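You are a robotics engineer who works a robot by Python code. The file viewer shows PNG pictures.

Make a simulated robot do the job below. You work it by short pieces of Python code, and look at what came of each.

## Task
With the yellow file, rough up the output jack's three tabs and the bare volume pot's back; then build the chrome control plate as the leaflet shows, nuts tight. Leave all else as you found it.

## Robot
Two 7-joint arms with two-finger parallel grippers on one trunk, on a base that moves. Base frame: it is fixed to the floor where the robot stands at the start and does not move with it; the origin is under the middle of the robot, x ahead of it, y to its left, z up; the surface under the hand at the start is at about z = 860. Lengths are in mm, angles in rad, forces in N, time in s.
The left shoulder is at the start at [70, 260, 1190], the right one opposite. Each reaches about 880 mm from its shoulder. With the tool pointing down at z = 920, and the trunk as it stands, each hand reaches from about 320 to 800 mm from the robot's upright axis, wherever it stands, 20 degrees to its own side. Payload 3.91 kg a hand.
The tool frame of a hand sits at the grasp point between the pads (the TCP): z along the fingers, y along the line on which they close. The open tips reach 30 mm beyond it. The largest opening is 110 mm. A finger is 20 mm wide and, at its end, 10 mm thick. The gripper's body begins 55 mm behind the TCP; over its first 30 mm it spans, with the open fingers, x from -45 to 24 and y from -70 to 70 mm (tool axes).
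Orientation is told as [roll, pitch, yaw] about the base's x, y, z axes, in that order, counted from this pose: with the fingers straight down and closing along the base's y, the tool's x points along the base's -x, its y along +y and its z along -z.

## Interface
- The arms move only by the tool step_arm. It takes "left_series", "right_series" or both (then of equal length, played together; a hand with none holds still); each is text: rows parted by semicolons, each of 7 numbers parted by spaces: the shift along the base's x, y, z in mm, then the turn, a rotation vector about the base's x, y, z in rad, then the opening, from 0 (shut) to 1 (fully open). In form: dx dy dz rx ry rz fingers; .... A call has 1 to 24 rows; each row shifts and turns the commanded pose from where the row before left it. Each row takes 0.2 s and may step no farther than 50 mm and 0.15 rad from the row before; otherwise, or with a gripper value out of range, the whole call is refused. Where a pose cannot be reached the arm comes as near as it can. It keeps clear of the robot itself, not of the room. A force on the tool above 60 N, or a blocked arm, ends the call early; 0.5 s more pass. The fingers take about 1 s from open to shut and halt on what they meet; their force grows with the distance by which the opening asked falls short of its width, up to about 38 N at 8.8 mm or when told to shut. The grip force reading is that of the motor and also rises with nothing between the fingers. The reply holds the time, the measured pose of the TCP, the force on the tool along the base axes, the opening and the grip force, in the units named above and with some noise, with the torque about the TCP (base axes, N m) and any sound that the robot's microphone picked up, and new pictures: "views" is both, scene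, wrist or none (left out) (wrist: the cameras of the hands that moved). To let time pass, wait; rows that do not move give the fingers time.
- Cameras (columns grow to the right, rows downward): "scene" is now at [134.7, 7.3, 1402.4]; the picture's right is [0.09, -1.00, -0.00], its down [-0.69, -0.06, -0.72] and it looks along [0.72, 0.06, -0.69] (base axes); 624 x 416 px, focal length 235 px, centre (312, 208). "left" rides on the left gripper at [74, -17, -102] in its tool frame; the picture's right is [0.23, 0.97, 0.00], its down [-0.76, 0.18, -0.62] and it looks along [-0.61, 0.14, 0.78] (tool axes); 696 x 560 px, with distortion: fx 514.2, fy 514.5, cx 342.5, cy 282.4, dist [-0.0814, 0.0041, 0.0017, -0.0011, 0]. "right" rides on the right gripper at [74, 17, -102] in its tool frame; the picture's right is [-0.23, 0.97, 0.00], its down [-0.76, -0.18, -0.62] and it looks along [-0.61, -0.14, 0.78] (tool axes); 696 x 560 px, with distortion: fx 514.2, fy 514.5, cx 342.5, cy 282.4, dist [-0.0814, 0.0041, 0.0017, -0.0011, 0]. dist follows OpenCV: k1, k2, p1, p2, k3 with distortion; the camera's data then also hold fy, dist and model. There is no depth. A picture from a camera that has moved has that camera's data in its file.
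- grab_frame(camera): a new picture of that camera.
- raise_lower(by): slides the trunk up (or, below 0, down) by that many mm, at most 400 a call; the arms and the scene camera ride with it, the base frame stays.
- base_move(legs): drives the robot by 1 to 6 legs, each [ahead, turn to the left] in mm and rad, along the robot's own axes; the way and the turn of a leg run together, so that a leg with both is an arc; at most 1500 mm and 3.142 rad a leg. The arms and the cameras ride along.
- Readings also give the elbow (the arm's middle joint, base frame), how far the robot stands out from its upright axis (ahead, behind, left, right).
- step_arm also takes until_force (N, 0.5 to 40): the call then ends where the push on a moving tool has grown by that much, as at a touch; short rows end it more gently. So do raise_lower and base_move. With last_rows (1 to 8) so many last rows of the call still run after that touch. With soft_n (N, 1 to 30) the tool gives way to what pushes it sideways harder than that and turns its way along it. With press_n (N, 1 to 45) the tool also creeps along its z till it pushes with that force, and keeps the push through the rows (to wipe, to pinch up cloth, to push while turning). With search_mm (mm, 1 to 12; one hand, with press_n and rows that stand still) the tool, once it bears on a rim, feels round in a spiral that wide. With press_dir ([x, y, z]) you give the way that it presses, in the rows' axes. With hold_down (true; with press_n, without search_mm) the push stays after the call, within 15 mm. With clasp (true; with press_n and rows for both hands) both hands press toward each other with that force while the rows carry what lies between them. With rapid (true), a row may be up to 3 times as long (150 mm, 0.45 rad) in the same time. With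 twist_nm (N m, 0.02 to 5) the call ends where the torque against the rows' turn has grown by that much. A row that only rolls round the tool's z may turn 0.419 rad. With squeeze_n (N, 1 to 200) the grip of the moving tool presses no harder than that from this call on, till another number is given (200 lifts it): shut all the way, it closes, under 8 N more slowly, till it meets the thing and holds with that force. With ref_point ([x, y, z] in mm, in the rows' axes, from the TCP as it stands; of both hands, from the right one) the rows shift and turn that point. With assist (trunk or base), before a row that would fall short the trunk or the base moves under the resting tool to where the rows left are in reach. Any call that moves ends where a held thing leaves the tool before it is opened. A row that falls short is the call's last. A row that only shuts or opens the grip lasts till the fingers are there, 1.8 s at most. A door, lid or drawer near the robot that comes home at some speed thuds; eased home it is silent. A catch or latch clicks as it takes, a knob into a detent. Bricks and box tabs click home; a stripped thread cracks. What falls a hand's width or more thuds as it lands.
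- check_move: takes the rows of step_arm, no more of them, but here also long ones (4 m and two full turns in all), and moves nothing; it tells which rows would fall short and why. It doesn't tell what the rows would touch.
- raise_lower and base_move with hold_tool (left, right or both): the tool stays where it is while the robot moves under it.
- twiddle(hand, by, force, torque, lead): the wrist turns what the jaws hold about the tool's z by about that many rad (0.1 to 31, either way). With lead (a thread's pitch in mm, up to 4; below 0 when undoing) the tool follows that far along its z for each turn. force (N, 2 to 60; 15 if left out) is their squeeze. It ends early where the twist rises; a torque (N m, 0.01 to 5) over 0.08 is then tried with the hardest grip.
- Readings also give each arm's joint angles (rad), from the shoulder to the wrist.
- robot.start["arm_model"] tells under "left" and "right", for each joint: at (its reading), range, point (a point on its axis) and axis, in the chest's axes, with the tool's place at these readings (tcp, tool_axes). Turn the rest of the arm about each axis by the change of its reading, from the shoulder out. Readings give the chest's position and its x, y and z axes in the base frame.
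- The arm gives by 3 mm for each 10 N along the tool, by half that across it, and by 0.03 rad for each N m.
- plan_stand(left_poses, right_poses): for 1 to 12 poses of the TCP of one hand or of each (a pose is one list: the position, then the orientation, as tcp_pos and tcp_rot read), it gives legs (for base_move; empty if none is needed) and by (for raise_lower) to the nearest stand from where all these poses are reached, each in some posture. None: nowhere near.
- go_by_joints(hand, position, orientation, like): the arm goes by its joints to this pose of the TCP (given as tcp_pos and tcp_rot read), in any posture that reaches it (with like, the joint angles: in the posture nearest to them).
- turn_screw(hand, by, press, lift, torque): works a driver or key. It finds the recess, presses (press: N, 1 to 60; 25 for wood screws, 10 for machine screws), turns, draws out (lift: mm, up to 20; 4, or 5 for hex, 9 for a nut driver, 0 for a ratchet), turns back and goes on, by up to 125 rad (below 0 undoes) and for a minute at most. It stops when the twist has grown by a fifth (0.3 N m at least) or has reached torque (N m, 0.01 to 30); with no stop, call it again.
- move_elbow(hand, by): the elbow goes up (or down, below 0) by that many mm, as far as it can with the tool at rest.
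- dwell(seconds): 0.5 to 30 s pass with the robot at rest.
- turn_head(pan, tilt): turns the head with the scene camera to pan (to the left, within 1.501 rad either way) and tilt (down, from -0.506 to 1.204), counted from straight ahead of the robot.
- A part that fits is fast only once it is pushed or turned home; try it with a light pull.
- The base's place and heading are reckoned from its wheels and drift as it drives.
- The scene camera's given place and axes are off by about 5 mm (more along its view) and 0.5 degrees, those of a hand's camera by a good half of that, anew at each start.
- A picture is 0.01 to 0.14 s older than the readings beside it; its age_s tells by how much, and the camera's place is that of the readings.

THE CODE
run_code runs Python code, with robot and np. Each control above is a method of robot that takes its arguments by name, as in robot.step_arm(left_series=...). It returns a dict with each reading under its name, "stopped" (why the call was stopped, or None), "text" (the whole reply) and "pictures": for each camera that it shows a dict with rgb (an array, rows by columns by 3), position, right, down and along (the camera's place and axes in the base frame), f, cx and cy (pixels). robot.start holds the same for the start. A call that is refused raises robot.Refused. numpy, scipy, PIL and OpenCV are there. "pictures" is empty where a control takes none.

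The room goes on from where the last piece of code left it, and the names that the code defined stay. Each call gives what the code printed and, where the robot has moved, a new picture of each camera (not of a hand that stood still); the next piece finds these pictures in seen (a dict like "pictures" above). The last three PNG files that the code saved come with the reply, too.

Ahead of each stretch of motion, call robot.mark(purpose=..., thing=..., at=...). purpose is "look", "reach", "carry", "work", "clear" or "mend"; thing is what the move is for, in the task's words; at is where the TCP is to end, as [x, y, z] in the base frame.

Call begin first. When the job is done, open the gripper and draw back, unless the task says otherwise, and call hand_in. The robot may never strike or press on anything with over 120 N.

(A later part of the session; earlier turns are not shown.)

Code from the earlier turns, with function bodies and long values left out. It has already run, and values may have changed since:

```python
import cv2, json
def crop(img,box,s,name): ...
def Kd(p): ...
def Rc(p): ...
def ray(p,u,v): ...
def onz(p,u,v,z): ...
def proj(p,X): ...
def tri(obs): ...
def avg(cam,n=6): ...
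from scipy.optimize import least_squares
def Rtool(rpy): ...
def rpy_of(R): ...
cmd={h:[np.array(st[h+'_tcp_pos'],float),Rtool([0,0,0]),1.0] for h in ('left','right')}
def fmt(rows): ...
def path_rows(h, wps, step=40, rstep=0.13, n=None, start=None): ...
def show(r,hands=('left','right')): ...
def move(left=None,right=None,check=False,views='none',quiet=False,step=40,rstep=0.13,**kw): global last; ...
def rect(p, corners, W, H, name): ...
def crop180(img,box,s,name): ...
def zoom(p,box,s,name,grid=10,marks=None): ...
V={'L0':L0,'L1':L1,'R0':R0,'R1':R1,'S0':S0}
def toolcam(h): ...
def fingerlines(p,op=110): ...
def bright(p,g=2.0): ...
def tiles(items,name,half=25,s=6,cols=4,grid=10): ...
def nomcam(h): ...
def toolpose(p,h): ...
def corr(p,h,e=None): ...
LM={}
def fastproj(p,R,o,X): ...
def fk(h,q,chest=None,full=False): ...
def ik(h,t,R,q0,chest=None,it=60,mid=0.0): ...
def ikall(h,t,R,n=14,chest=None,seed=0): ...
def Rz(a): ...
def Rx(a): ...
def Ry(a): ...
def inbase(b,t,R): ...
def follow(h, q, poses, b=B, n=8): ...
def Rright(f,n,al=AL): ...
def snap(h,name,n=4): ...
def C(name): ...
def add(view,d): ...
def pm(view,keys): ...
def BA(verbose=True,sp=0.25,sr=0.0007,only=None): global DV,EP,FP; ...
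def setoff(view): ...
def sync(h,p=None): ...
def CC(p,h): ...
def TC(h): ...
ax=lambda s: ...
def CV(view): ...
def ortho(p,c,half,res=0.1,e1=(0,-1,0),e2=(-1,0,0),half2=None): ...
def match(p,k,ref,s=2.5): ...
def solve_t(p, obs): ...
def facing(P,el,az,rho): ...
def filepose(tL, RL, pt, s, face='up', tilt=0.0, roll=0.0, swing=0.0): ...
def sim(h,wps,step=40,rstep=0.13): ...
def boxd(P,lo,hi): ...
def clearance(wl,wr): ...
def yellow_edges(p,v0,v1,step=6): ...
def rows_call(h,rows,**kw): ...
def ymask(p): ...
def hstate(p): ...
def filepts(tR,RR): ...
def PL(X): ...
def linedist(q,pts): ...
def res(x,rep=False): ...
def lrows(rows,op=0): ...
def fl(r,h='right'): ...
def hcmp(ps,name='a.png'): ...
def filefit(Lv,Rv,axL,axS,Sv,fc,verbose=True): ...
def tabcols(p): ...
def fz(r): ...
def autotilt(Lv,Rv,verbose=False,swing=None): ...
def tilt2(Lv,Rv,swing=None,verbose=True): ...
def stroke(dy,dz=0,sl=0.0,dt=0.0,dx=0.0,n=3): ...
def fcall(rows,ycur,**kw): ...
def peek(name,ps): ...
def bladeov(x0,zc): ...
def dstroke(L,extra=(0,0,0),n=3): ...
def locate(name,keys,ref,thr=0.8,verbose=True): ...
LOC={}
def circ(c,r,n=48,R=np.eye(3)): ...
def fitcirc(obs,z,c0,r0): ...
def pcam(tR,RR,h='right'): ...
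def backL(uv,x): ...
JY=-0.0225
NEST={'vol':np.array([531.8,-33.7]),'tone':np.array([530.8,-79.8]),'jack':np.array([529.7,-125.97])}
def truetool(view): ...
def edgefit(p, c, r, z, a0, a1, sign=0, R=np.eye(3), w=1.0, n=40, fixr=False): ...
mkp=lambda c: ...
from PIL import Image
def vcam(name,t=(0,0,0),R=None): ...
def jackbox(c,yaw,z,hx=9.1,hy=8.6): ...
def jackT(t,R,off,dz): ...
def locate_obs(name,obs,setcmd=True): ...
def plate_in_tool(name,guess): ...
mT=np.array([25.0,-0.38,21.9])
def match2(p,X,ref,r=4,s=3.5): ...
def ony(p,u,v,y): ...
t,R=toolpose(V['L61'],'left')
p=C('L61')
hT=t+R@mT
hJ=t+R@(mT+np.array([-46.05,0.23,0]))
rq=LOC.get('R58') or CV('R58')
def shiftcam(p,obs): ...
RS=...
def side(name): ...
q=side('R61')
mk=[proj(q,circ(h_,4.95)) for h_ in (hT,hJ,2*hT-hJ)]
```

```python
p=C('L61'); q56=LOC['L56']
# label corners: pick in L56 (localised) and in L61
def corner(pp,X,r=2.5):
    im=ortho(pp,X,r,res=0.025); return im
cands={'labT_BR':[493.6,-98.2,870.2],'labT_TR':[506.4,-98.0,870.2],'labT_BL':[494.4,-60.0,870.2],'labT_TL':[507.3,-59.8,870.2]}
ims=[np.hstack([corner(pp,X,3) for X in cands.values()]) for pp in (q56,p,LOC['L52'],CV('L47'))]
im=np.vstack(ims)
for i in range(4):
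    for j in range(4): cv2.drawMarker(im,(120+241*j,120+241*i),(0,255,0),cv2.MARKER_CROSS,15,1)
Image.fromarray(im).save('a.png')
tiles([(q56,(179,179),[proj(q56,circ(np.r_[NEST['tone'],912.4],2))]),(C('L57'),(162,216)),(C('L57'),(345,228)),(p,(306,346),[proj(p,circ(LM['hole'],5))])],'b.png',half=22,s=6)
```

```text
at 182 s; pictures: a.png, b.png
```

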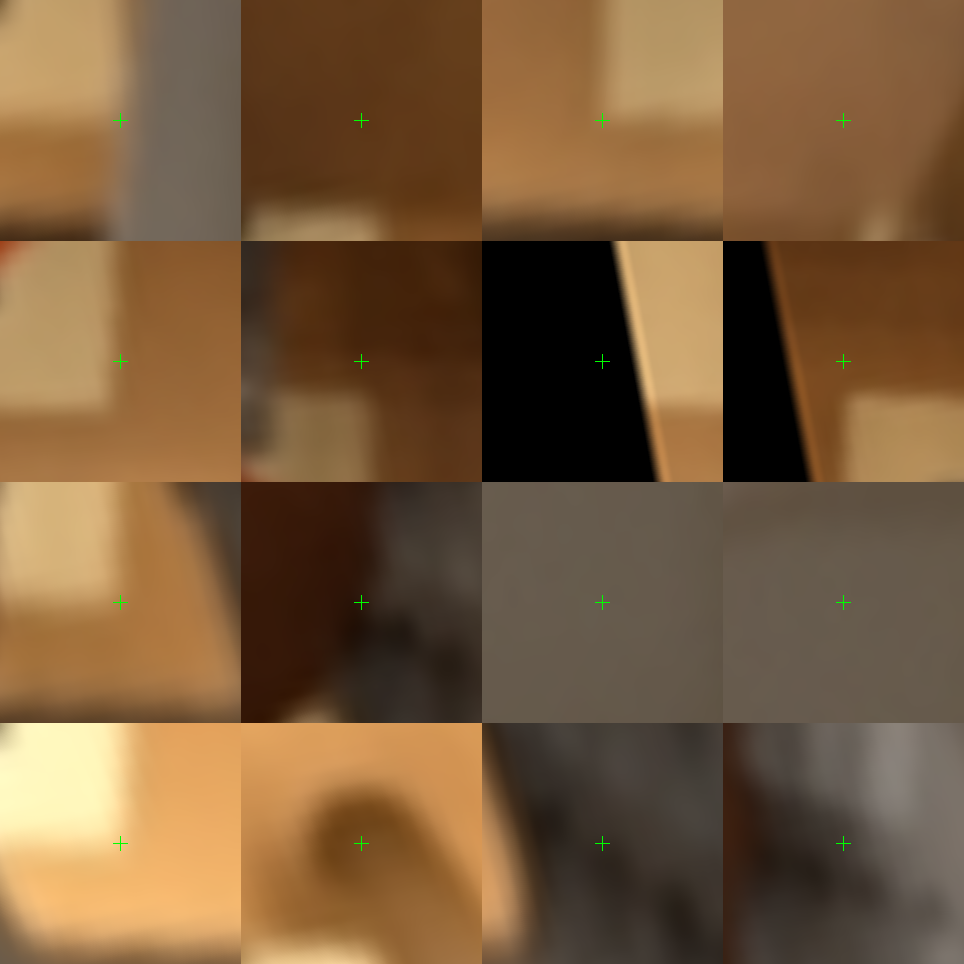

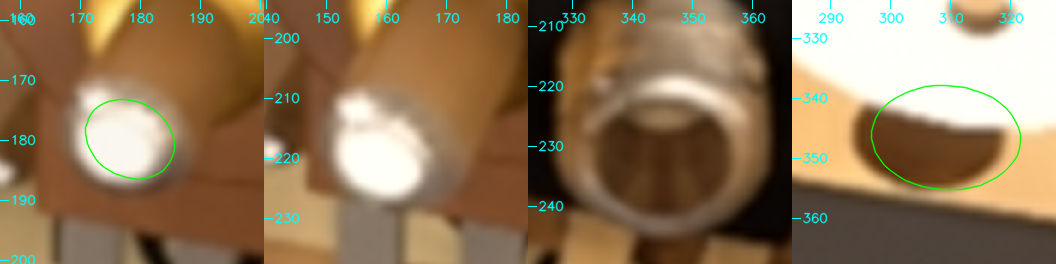

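```python
t,R=toolpose(V['L61'],'left'); p=C('L61')
labBR=np.array([493.6,-98.2,870.2]); uvlab=proj(p,[492.35,-98.0,870.2])[0]
holesT=[mT+np.array([s,-0.005*s,0]) for s in (46.0,0,-46.05,-69.0)]
def model(x):
    Q=cv2.Rodrigues(x[3:6])[0]; t2=t+x[:3]; R2=Q@R
    return t2,R2,pcam(t2,R2,'left')
def res(x):
    t2,R2,q=model(x); T=x[6:9]; J=x[9:12]; H=[t2+R2@h for h in holesT]
    e=[(proj(q,labBR)[0]-uvlab)/0.5,(proj(q,LM['hole'])[0]-[306.3,345.8])/0.5,
       (proj(q,T)[0]-[372.3,141.8])/0.5,(proj(q,J)[0]-[335.3,264.3])/0.7,
       (proj(RS,T)[0]-[401,308.3])/0.4,(proj(RS,J)[0]-[380.7,271.7])/0.4,(proj(q56,T)[0]-[177.3,180.7])/0.6,
       (proj(RS,H[0])[0]-[412.5,313.2])/0.5,(proj(RS,H[1])[0]-[399.6,296.5])/0.5,(proj(RS,H[2])[0]-[383,275.6])/0.4,(proj(RS,H[3])[0]-[372.9,262.6])/0.4,
       x[3:6]/0.0015,(T[:2]-NEST['tone'])/0.4,(J[:2]-NEST['jack'])/0.6]
    return np.concatenate(e)
f=least_squares(res,np.r_[np.zeros(6),NEST['tone'],912.4,NEST['jack'],902]); print(f.x.round(4)); print(f.fun.round(1))
t2,R2,q=model(f.x); print(t2,rpy_of(R2)); 
for h in holesT: print((t2+R2@h).round(2))
print(NEST)
```

```text
[   1.27    -1.329   -2.342   -0.003    0.001    0.     530.445  -79.863  912.588  529.915 -125.754  901.691]
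[-1.6 -2.1  0.1  3.5  0.  -0.7 -0.5 -0.  -0.7  1.1 -0.4  0.1  1.   0.2  0.6  1.   0.7  1.   1.2 -0.   1.3 -0.1 -1.7  0.4  0.2 -0.6  0.1  0.4  0.4]
[ 529.094 -105.606  926.701] [ 0.002 -0.001 -1.602]
[530.74 -34.65 904.71]
[529.54 -80.64 904.77]
[ 528.33 -126.67  904.83]
[ 527.73 -149.61  904.86]
{'vol': array([531.7 , -33.83]), 'tone': array([530.68, -79.89]), 'jack': array([ 529.703, -125.992])}
at 182 s; pictures: none, as the robot has not moved
```

```python
rows=[[1.1,0.7,0,0,0,0.003,0],[0,0,-0.3,0,0,0,0]]+[[0,0,-1,0,0,0,0]]*13
r=rows_call('left',rows,until_force=4)
pL=snap('left','L62'); pR=snap('right','R62')
zoom(pL,(335,95,405,185),8,'b.png')
zoom(pR,(340,225,445,335),9,'a.png')
```

```text
t 185.3 stopped: stopped in row 14 (left hand): the force on the tool changed by as much as was asked; the commanded pose now lies on the row's line, as far along as the tool got
  left pos [529.2, -104.3, 918.3] rot [0.003, 0.003, -1.592] F [-0.1, -0.2, -0.1] T [0.02, 0.0, -0.03] open 31.0 gf 37.9 q [1.799, -0.056, -1.88, 1.888, -1.201, 0.117, 2.107]
  * left joints allow a turn about the tool's z of [5.236, -0.873]
  * stopped in row 14 (left hand) the force on the tool changed by as much as was asked; the commanded pose now lies on the row's line, as far along as the tool got
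L62 tool [ 529.599 -103.992  919.927] [ 0.004  0.002 -1.593]
R62 tool [ 503.084 -295.712  963.121] [-0.004 -0.554  1.427]
at 185 s; pictures: scene, left, b.png, a.png
```

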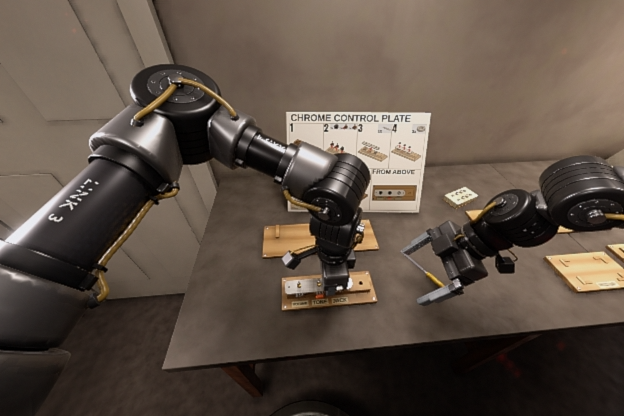

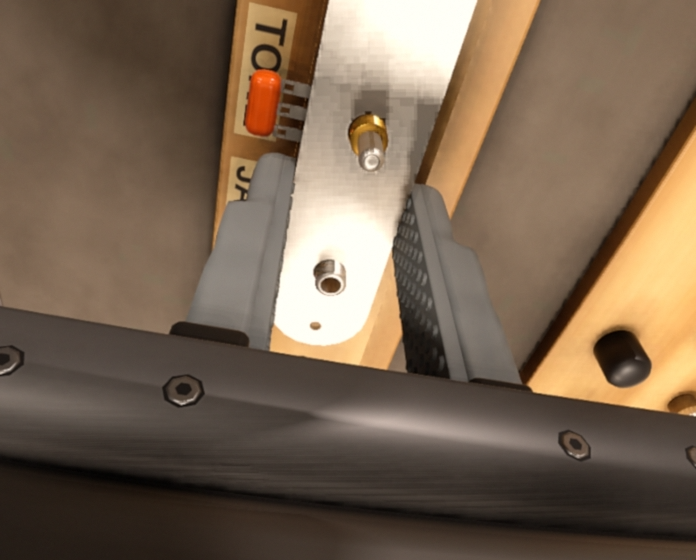

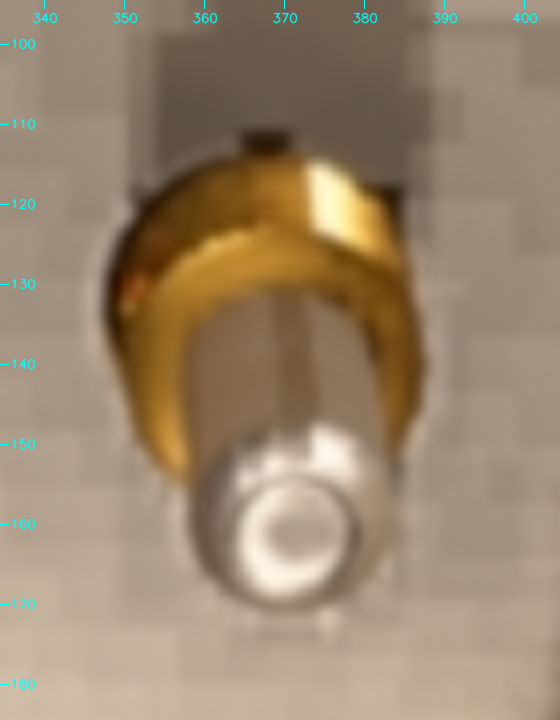

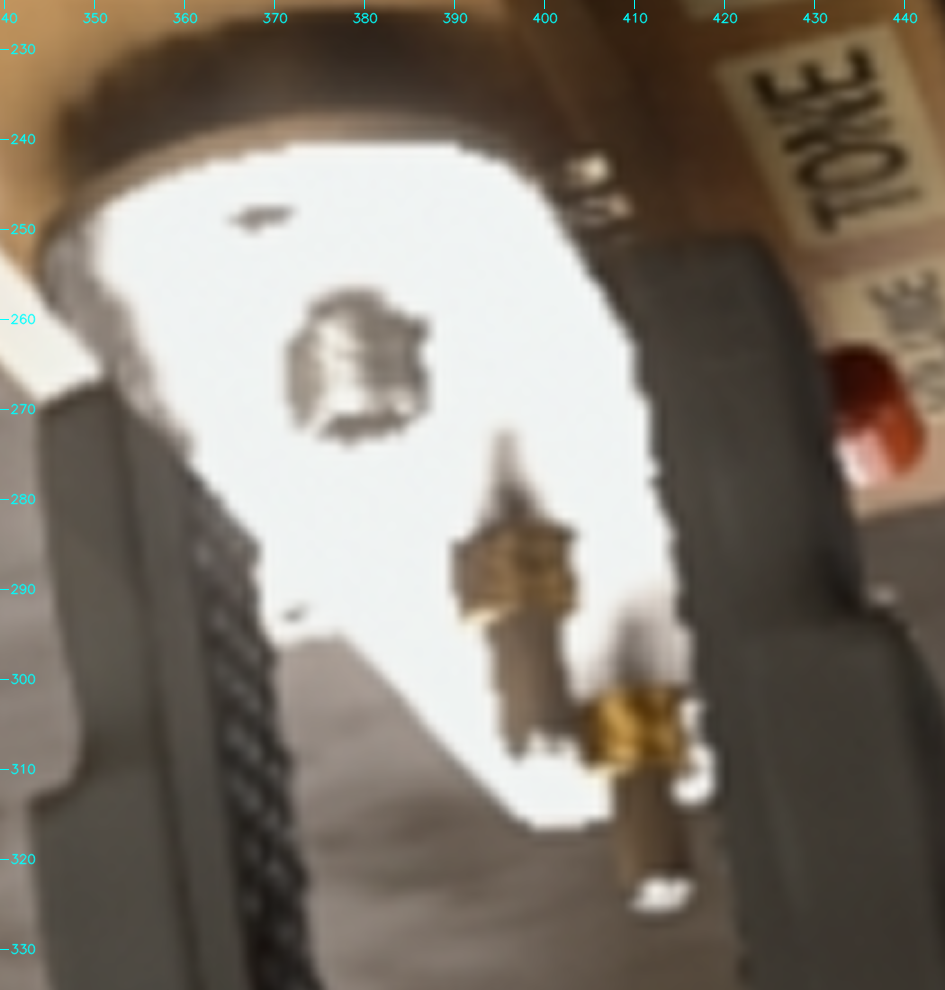

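```python
q=LOC['L55']
print({k:LM[k] for k in ('nutA','nutB','nutC','pegA')})
for nm in ('L54','L55'):
    q=LOC[nm]
    for k in ('nutA','nutB'):
        print(nm,k,edgefit(q,LM[k],7.2,LM[k][2],0,360,w=1.0),edgefit(q,LM[k],4.4,LM[k][2],0,360,w=1.0))
q=LOC['L55']
zoom(q,(490,125,696,285),5,'a.png',marks=[proj(q,circ(LM['nutA'],7.2)),proj(q,circ(LM['nutB'],7.2)),proj(q,circ(LM['nutB']-[0,0,4.5],7.2)),proj(q,circ(LM['pegA']-[0,0,2.6],6.5))])
q=side('R62'); zoom(q,(0,140,230,340),4.5,'b.png')
tiles([(bright(V['L51'],1.2),(346,215)),(bright(V['L55'],1.2),(345,220)),(bright(V['L52'],1.2),(183,165)),(bright(V['L53'],1.2),(175,178)),(bright(V['L56'],1.2),(345,218)),(bright(V['L57'],1.2),(175,185))],'c.png',half=24,s=7,cols=3)
```

```text
{'nutA': array([ 702.268, -142.12 ,  874.597]), 'nutB': array([ 716.243, -189.32 ,  882.691]), 'nutC': array([ 715.073, -234.394,  882.692]), 'pegA': array([ 717.179, -144.258,  880.635])}
L54 nutA (array([ 702.413, -142.007]), np.float64(7.538648902581646), np.float64(0.07292537067942373)) (array([ 702.273, -142.288]), np.float64(4.550066970339224), np.float64(0.05542264848787459))
L54 nutB (array([ 716.268, -189.334]), np.float64(7.546824854785127), np.float64(0.11986796461166449)) (array([ 716.181, -189.553]), np.float64(4.518153106671453), np.float64(0.07279871949082439))
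L55 nutA (array([ 702.264, -142.263]), np.float64(7.589677167668553), np.float64(0.09408286846739333)) (array([ 702.213, -142.422]), np.float64(4.569430486702595), np.float64(0.053597059355317))
L55 nutB (array([ 716.185, -189.387]), np.float64(7.498771417244364), np.float64(0.11940185271956727)) (array([ 716.128, -189.609]), np.float64(4.520422013728468), np.float64(0.042468645427312435))
at 185 s; pictures: a.png, b.png, c.png
```

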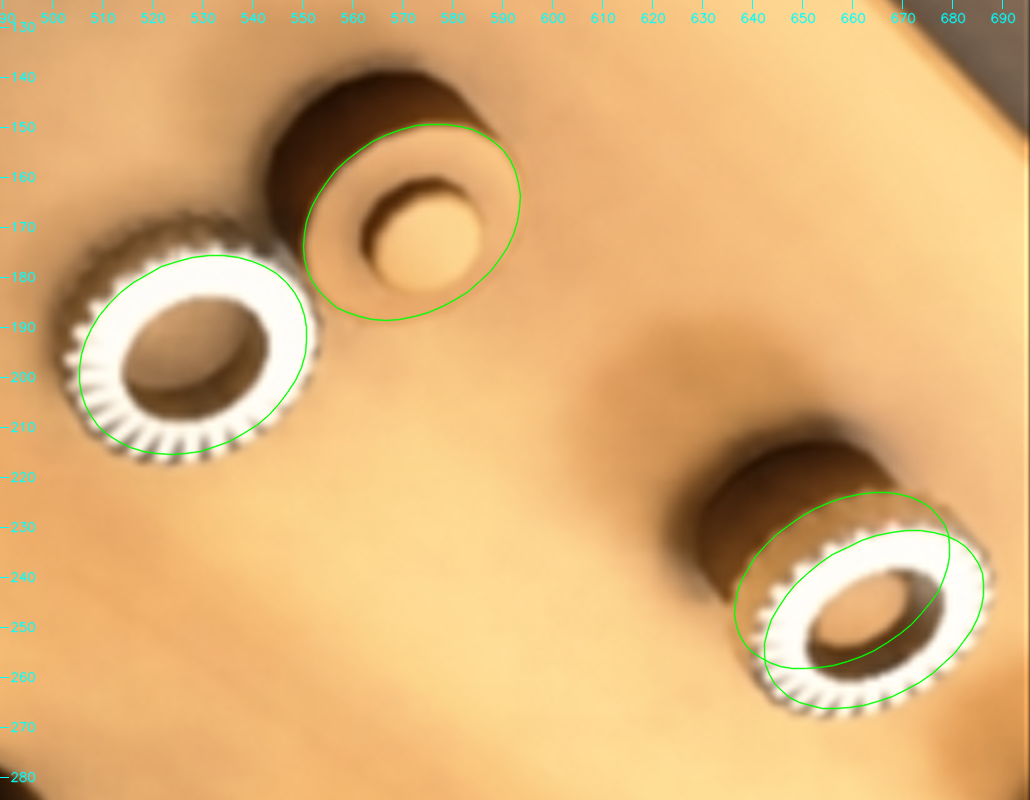

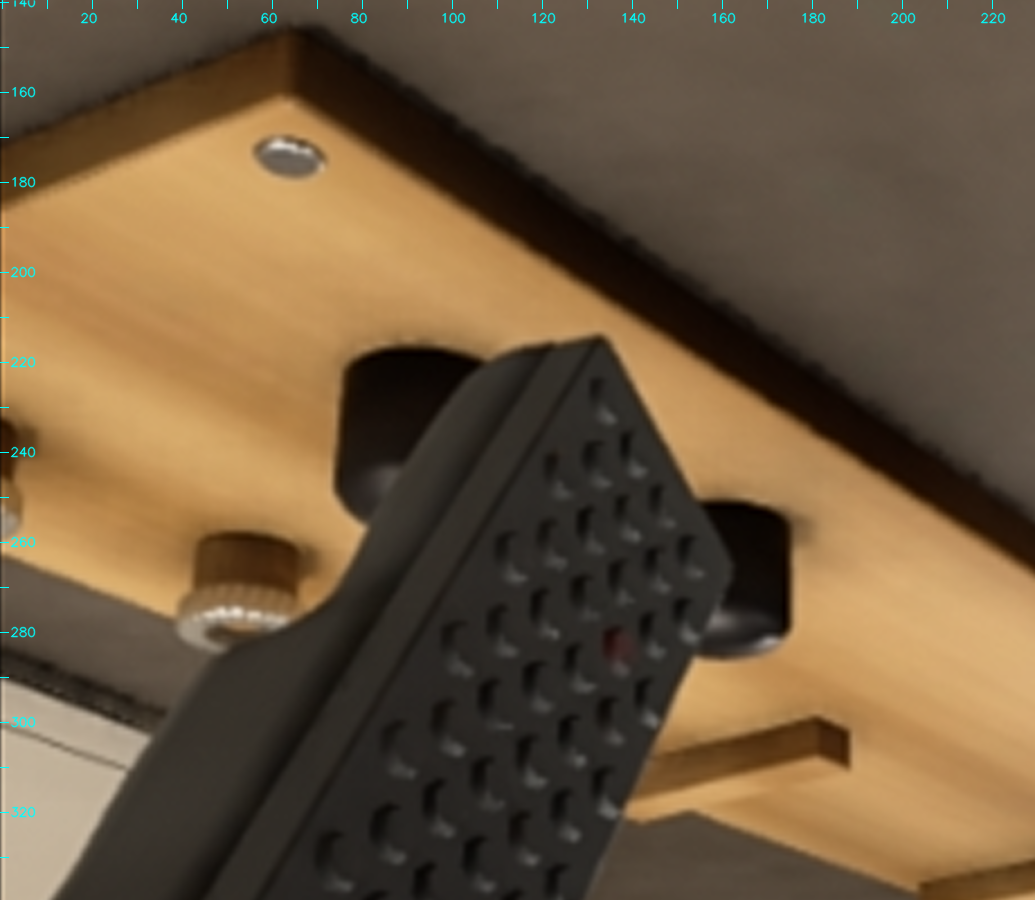

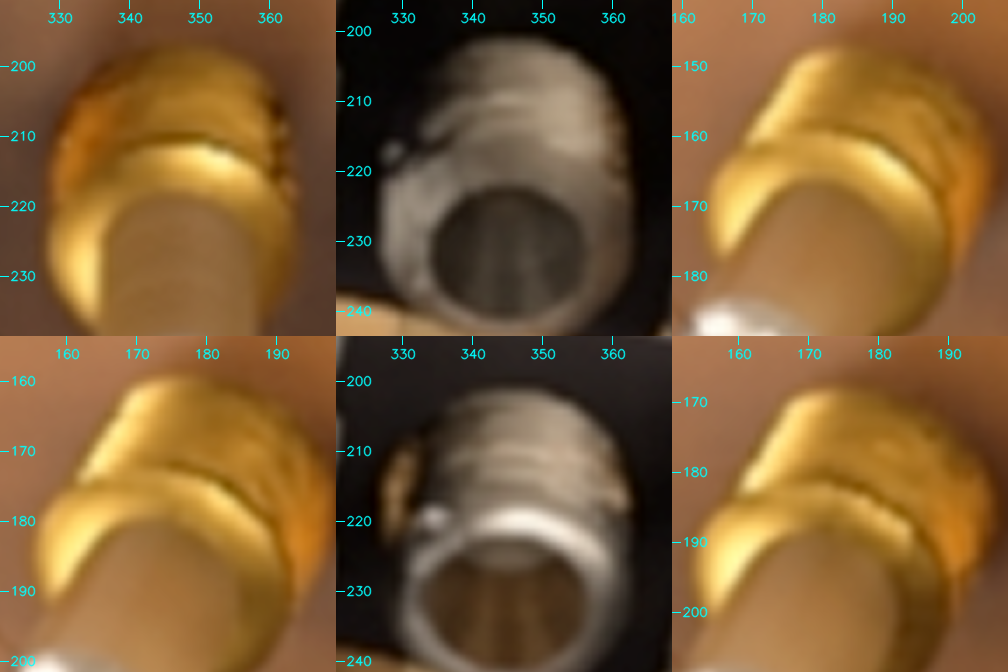

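```python
nB=np.array([716.2,-189.4]); RNut=Rtool([0,0,JY-np.pi/2])
cmd['left']=[np.array([530.2,-104.8,918.5]),Rtool([0.003,0.002,-1.593]),0.0]
robot.mark(purpose='clear',thing='chrome control plate',at=[530,-105,945])
r=move(left=[(None,None,0.38)],quiet=True)
robot.mark(purpose='reach',thing='first nut',at=[nB[0],nB[1],920])
r=move(left=[([530.2,-104.8,940],None,0.38,2),([560,-118,950],RNut,0.33,1),([700,-182,942],RNut,0.24,4),([nB[0],nB[1],930],RNut,0.24,1),([nB[0],nB[1],920],RNut,0.24,1),(None,None,None,2)])
pL=snap('left','L63'); pR=snap('right','R63')
zoom(pR,(330,215,450,335),8,'a.png')
```

```text
t 188.5 stopped: None
  left pos [716.3, -188.4, 920.1] rot [-0.005, 0.006, -1.594] F [0.1, 0.1, -0.6] T [0.02, 0.0, 0.0] open 26.1 gf 0.0 q [1.731, -0.405, -2.271, 0.684, -1.159, 0.675, 1.354]
  * left_mean force [0.07, -0.05, -0.01]
  * right_mean force [-0.04, 0.12, -0.15]
  * left joints allow a turn about the tool's z of [4.712, -1.745]
L63 tool [ 716.216 -188.631  920.418] [-0.004  0.004 -1.594]
R63 tool [ 503.293 -295.807  963.14 ] [-0.004 -0.554  1.427]
at 189 s; pictures: scene, left, a.png
```

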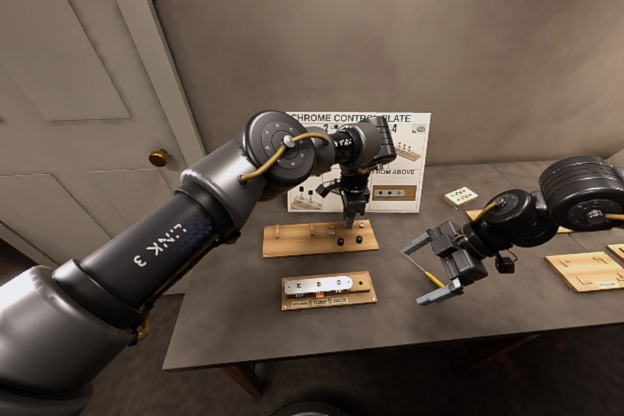

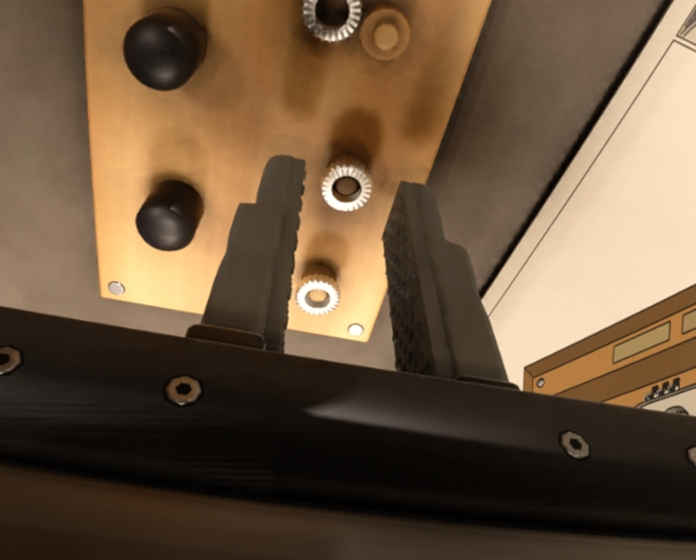

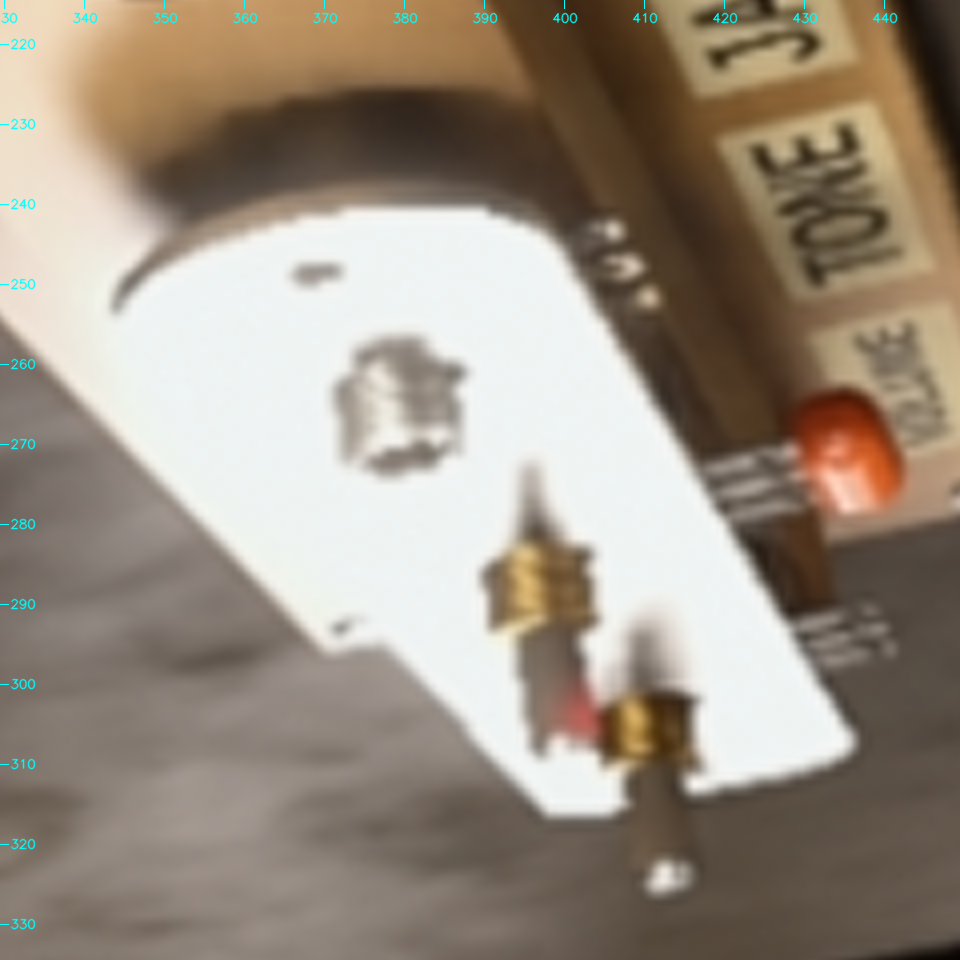

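```python
p=C('L63')
tiles([(p,proj(p,LM[k])[0],[proj(p,LM[k])]) for k in ('nutB','nutC','pegA','pbFR','pbBR','nutA')],'a.png',half=30,s=6,cols=3)
for k in ('nutB','nutC','pegA','pbFR','pbBR','nutA'): print(k,LM[k],proj(p,LM[k]))
for k,r_ in (('nutB',4.55),('nutC',4.55),('pegA',3.4),('pbFR',3),('pbBR',3)):
    print(k,edgefit(p,LM[k],r_,LM[k][2],0,360,w=0.8))
zoom(V['R63'],(0,220,130,330),8,'b.png')
```

```text
nutB [ 716.243 -189.32   882.691] [[345.215 189.664]]
nutC [ 715.073 -234.394  882.692] [[316.046 299.112]]
pegA [ 717.179 -144.258  880.635] [[384.296  36.694]]
pbFR [ 638.601 -255.631  870.797] [[114.555 288.981]]
pbBR [ 734.601 -257.823  870.787] [[354.559 330.56 ]]
nutA [ 702.268 -142.12   874.597] [[330.166  11.098]]
nutB (array([ 716.476, -189.072]), np.float64(4.566994234690796), np.float64(0.058188813115624516))
nutC (array([ 715.322, -233.847]), np.float64(4.461395673563277), np.float64(0.10648512338731297))
pegA (array([ 717.514, -144.113]), np.float64(3.1703708510837076), np.float64(0.04818866958212964))
pbFR (array([ 638.8 , -255.26]), np.float64(3.0570548539386486), np.float64(0.07247334228821578))
pbBR (array([ 734.694, -257.422]), np.float64(2.8000273925038632), np.float64(0.11368565583054746))
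at 189 s; pictures: a.png, b.png
```

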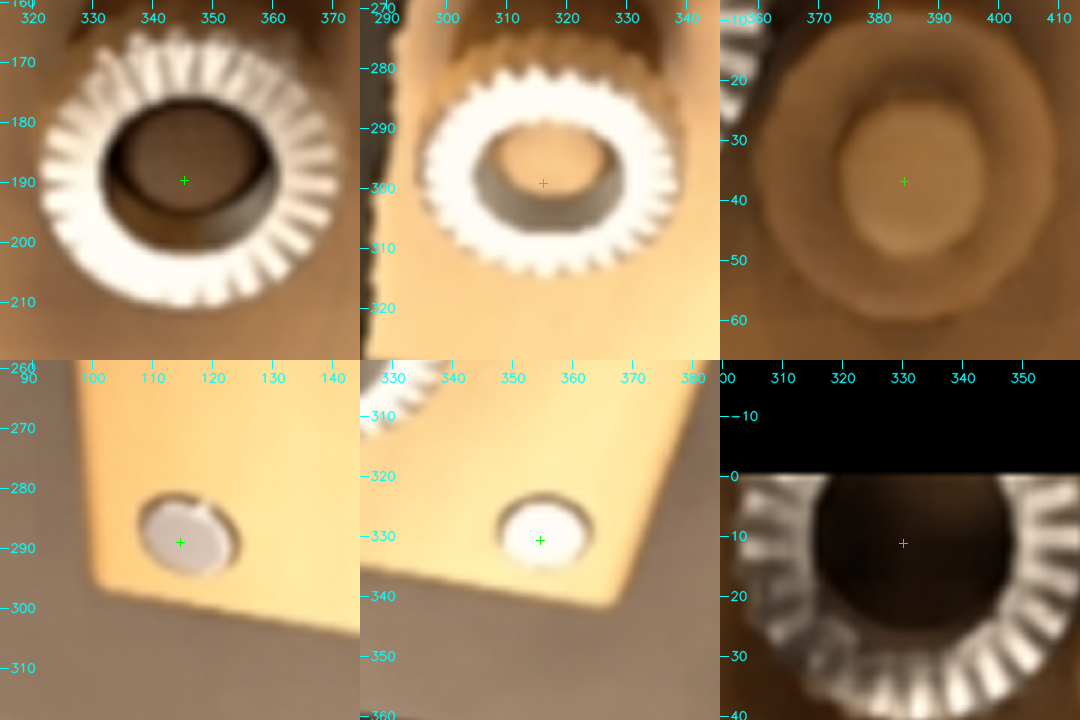

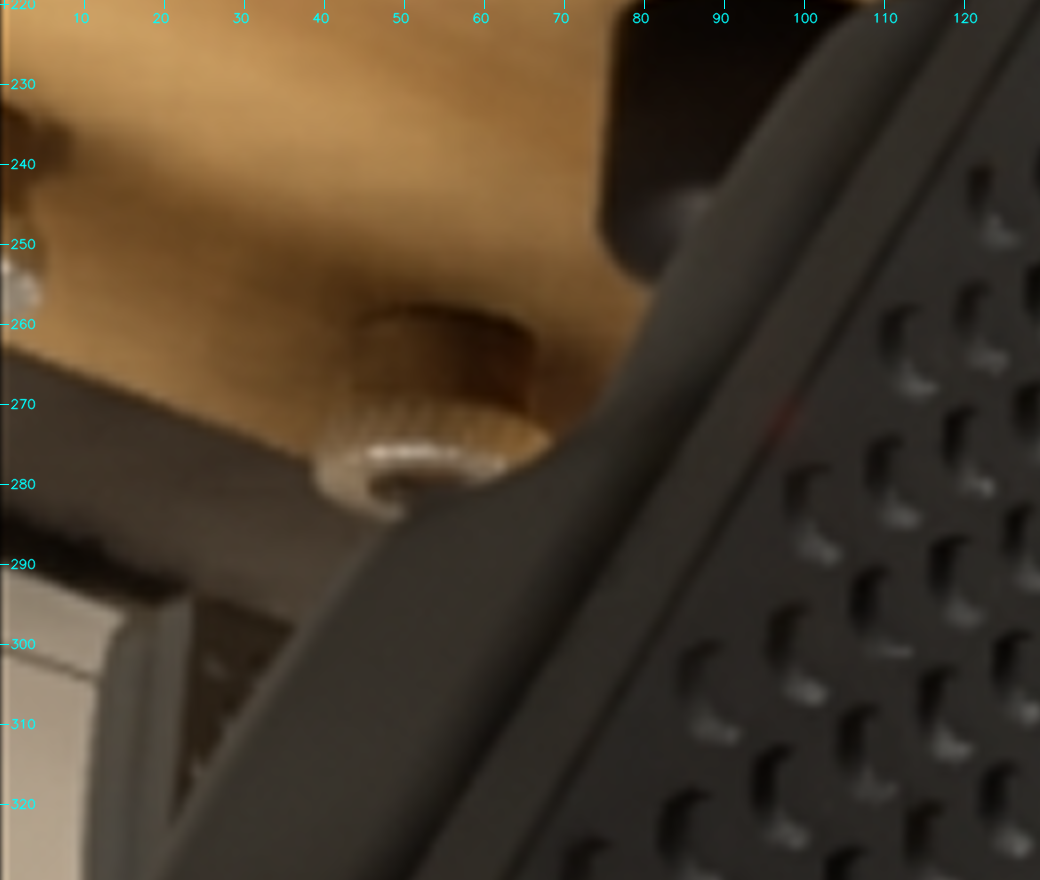

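```python
FEAT={'nutB':4.55,'nutC':4.5,'pegA':3.2,'pbFR':3.0,'pbBR':2.9,'nutA':4.55}
def autoloc(name,keys,setcmd=True,w=1.2):
    p=C(name); obs={}
    for k in keys:
        uv=proj(p,LM[k])[0]
        if not(12<uv[0]<684 and 12<uv[1]<548): continue
        c,r_,e=edgefit(p,LM[k],FEAT[k],LM[k][2],0,360,w=w)
        print(k,(c-LM[k][:2]).round(2),round(r_,2),round(e,2),end='; ')
        if abs(r_-FEAT[k])<0.35 and e<0.2: obs[k]=proj(p,np.r_[c,LM[k][2]])[0]
    print(); return locate_obs(name,obs,setcmd)
t2,R2=autoloc('L63',['nutB','nutC','pegA','pbFR','pbBR'])
print('axis at nut',t2+R2@[0,0,28])
robot.mark(purpose='reach',thing='first nut',at=[nB[0],nB[1],908.6])
r=move(left=[([716.25,-189.3,909.0],RNut,None,3),(None,None,None,2)])
pL=snap('left','L64')
t2,R2=autoloc('L64',['nutB','nutC','pegA','pbFR','pbBR'])
print('axis at nut',t2+R2@[0,0,28])
```

```text
nutB [0.23 0.25] 4.56 0.05; nutC [0.3  0.49] 4.47 0.11; pegA [0.35 0.14] 3.17 0.05; pbFR [0.17 0.32] 3.06 0.09; pbBR [0.09 0.4 ] 2.78 0.12; 
L63 shift [-0.26 -0.13  0.25] rot [-0.1 -0.6  1. ] res 0.3 tool [ 715.9  -188.75  920.67] [-0.003  0.004 -1.593]
axis at nut [ 715.819 -188.629  892.672]
t 189.6 stopped: None
  left pos [714.9, -187.8, 908.4] rot [0.005, -0.006, -1.594] F [-0.2, -0.2, -0.4] T [-0.03, 0.0, 0.01] open 26.1 gf 0.0 q [1.71, -0.391, -2.25, 0.698, -1.145, 0.628, 1.363]
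  * left_mean force [-0.43, -0.05, 0.01]
  * right_mean force [-0.01, 0.2, -0.03]
  * left joints allow a turn about the tool's z of [4.712, -1.745]
L64 tool [ 716.007 -188.726  909.566] [ 0.005 -0.005 -1.595]
nutB [-0.45 -0.36] 4.6 0.04; nutC [-0.33 -0.38] 4.54 0.05; pegA [-0.25 -0.26] 3.15 0.05; pbFR [-0.48 -0.05] 3.52 0.13; pbBR [-0.52 -0.4 ] 2.76 0.1; 
L64 shift [ 0.39  0.24 -0.16] rot [-0.1 -0.1  0.9] res 0.4 tool [ 716.38 -188.49  909.4 ] [ 0.005 -0.005 -1.594]
axis at nut [ 716.513 -188.639  881.402]
at 190 s; pictures: scene, left
```

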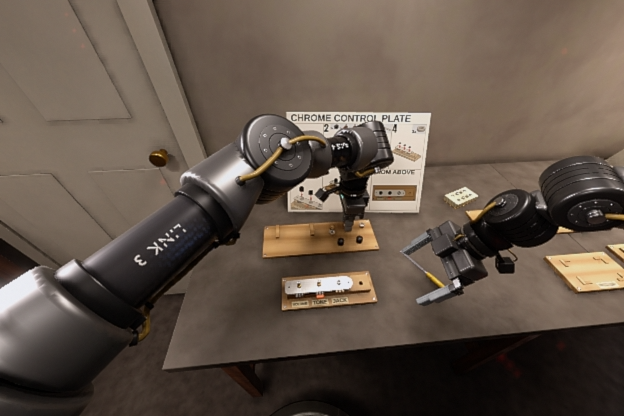

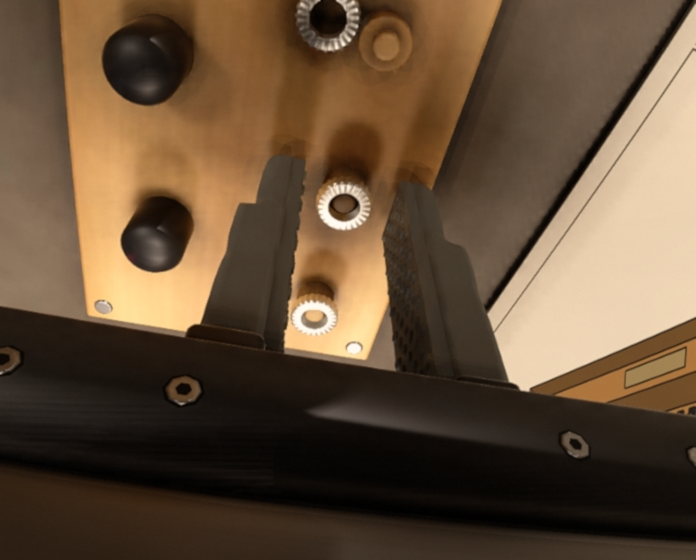

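```python
r=rows_call('left',[[-0.1,-0.7,-0.8,0,0,0,0.24],[0,0,0,0,0,0,0.24],[0,0,0,0,0,0,0.24],[0,0,0,0,0,0,0.0]])
pL=snap('left','L65'); pR=snap('right','R65')
t2,R2=autoloc('L65',['nutC','pegA','pbFR','pbBR']); cmd['left'][2]=0.0
def nut_in_tool(name,z=-25.9):
    q=vcam(name)
    ci,ri,e=edgefit(q,[0,0,z],4.55,z,0,360,w=1.5); print('nut in hand: centre',ci.round(2),'r',round(ri,3),e,'at z',z)
    return q,ci,ri
z=882.69-t2[2]; q,ci,ri=nut_in_tool('L65',z)
zoom(q,(290,150,400,260),7,'a.png',marks=[proj(q,circ([0,0,z],4.55))])
zoom(V['R65'],(0,220,130,330),8,'b.png')
```

```text
t 190.7 stopped: None
  left pos [716.0, -188.9, 906.7] rot [0.005, -0.004, -1.594] F [0.6, -0.5, -0.4] T [0.01, 0.03, 0.04] open 14.9 gf 38.4 q [1.707, -0.396, -2.257, 0.689, -1.143, 0.635, 1.361]
  * left_mean force [0.12, 0.06, 0.04]
  * right_mean force [0.12, 0.05, 0.04]
  * left joints allow a turn about the tool's z of [4.712, -1.745]
L65 tool [ 716.731 -189.26   908.037] [ 0.005 -0.005 -1.593]
R65 tool [ 504.138 -296.428  964.188] [-0.004 -0.552  1.426]
nutC [-0.13  0.29] 5.08 0.14; pegA [0.46 0.32] 3.19 0.05; pbFR [0.29 0.32] 3.05 0.11; pbBR [0.41 0.34] 2.72 0.09; 
L65 shift [-0.4  -0.36 -0.07] rot [-0.2 -0.2  0.5] res 0.2 tool [ 716.32 -189.6   907.97] [ 0.005 -0.005 -1.593]
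nut in hand: centre [ 0.3  -0.04] r 4.575 0.05987332031362547 at z -25.275593204087045
at 191 s; pictures: scene, left, a.png, b.png
```

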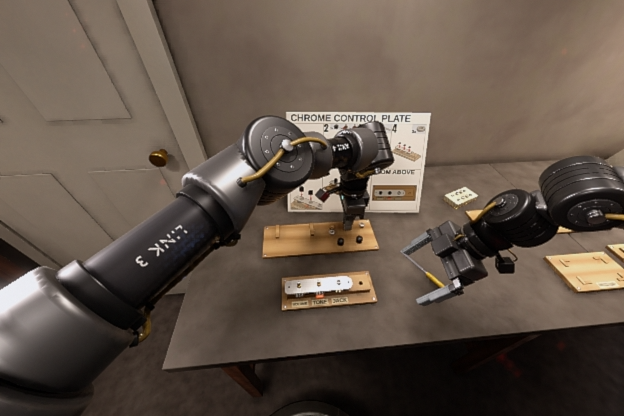

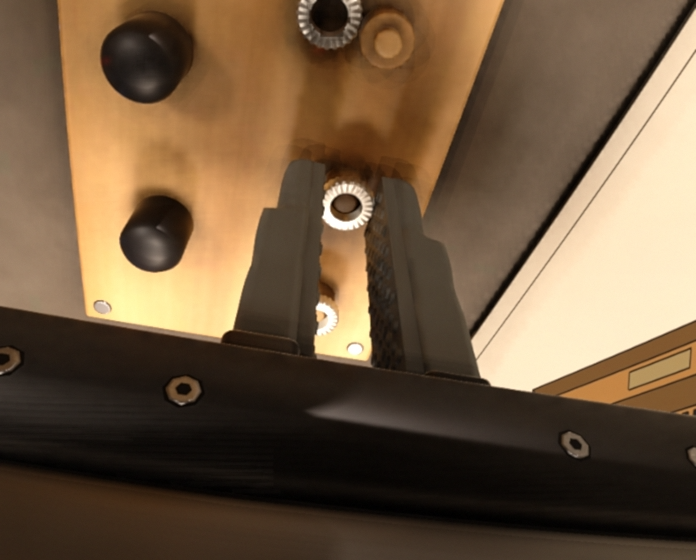

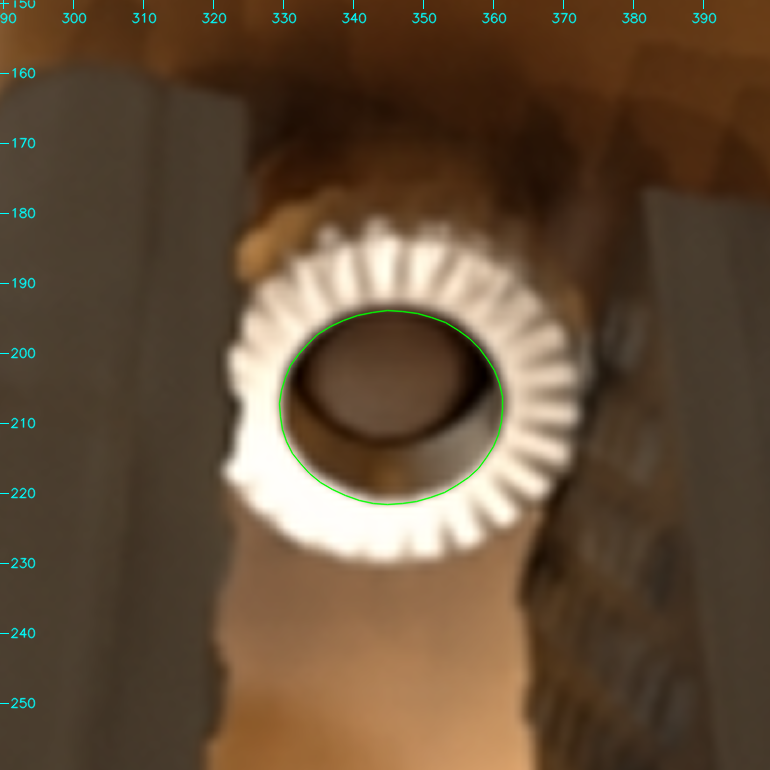

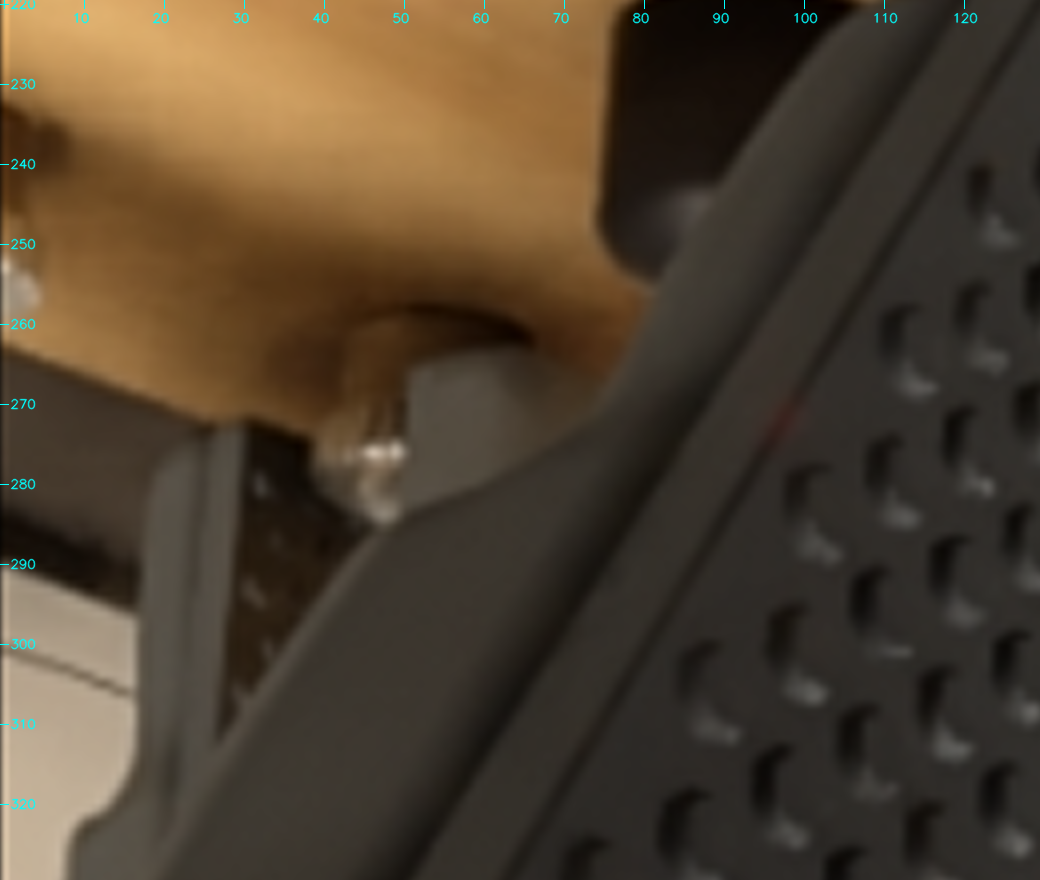

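```python
BUSH={'jack':np.array([529.75,-125.9,901.8]),'tone':np.array([530.6,-79.9,901.5]),'vol':np.array([531.7,-33.85,901.5])}
nT=np.array([0.3,0.04,25.3]); RS0=Rtool([0,0,-1.25])
tgt=BUSH['jack']-RS0@nT
robot.mark(purpose='carry',thing='first nut',at=[tgt[0],tgt[1],931.5])
r=move(left=[([716.3,-189.6,920],None,None,2),([695,-182,942],None,None,1),([548,-132,948],RS0,None,4),([tgt[0],tgt[1],943],RS0,None,1),([tgt[0],tgt[1],936],RS0,None,1),(None,None,None,2)])
pL=snap('left','L66'); pR=snap('right','R66')
zoom(pR,(330,215,450,335),8,'b.png')
q,ci,ri=nut_in_tool('L66',-25.3)
```

```text
t 193.0 stopped: None
  left pos [528.0, -124.9, 935.8] rot [-0.004, 0.001, -1.26] F [-0.5, -0.8, 0.7] T [0.02, -0.01, -0.03] open 14.9 gf 37.5 q [1.836, -0.099, -1.864, 1.831, -1.194, 0.176, 2.436]
  * left_mean force [0.28, 0.32, 0.04]
  * right_mean force [0.47, 0.29, 0.02]
  * left joints allow a turn about the tool's z of [5.236, -0.524]
L66 tool [ 529.458 -124.133  937.027] [-0.002 -0.001 -1.259]
R66 tool [ 504.031 -296.232  964.274] [-0.004 -0.552  1.426]
nut in hand: centre [0.3  0.03] r 4.613 0.059779046859588014 at z -25.3
at 193 s; pictures: scene, left, b.png
```

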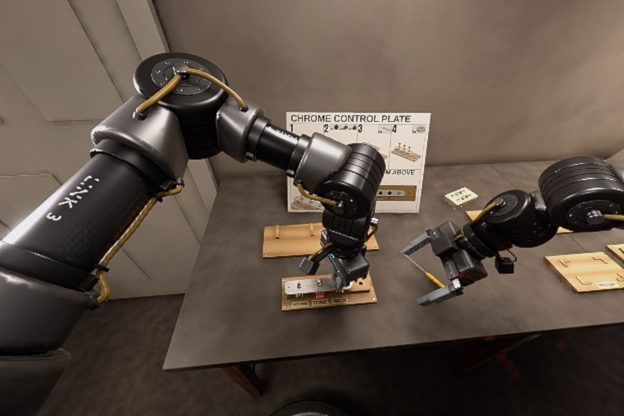

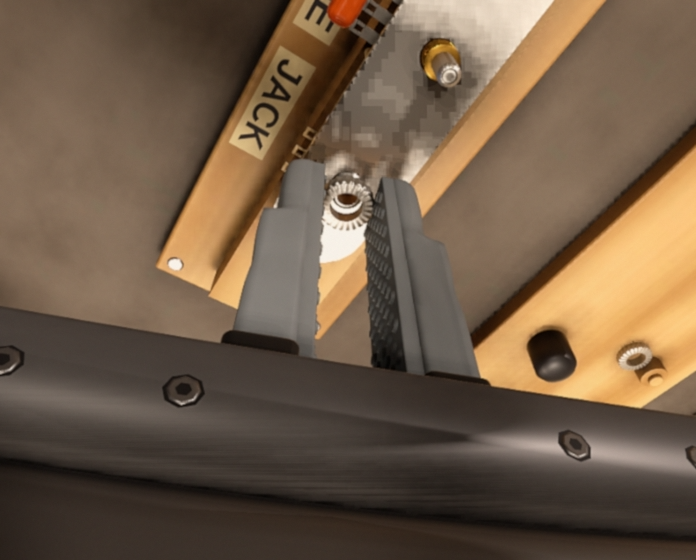

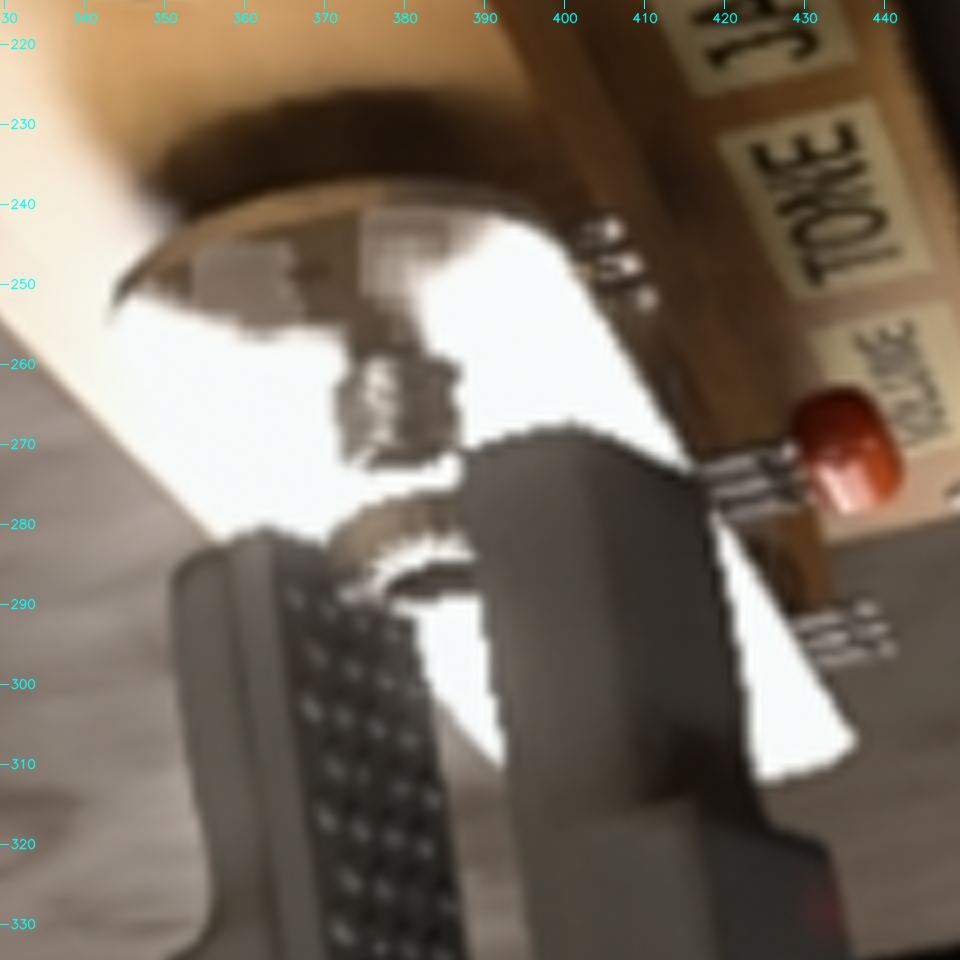

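```python
LM['labBR']=np.array([493.6,-98.2,870.2]); LM['toneS']=np.array([530.5,-79.87,912.5]); LM['volS']=np.array([531.75,-33.85,912.3])
p=C('L66')
ks=('jigFR','blkFR','labBR','toneS','pegA','nutA')
for k in ks: print(k,proj(p,LM[k]))
tiles([(p,proj(p,LM[k])[0],[proj(p,LM[k])]) for k in ks],'a.png',half=18,s=10,cols=3)
zoom(p,(310,165,385,240),12,'b.png',marks=[proj(p,circ(BUSH['jack'],3.1))])
```

```text
jigFR [[173.541 265.729]]
blkFR [[205.72 297.37]]
labBR [[288.572  24.023]]
toneS [[443.428  76.67 ]]
pegA [[653.565 381.77 ]]
nutA [[632.736 359.509]]
at 193 s; pictures: a.png, b.png
```

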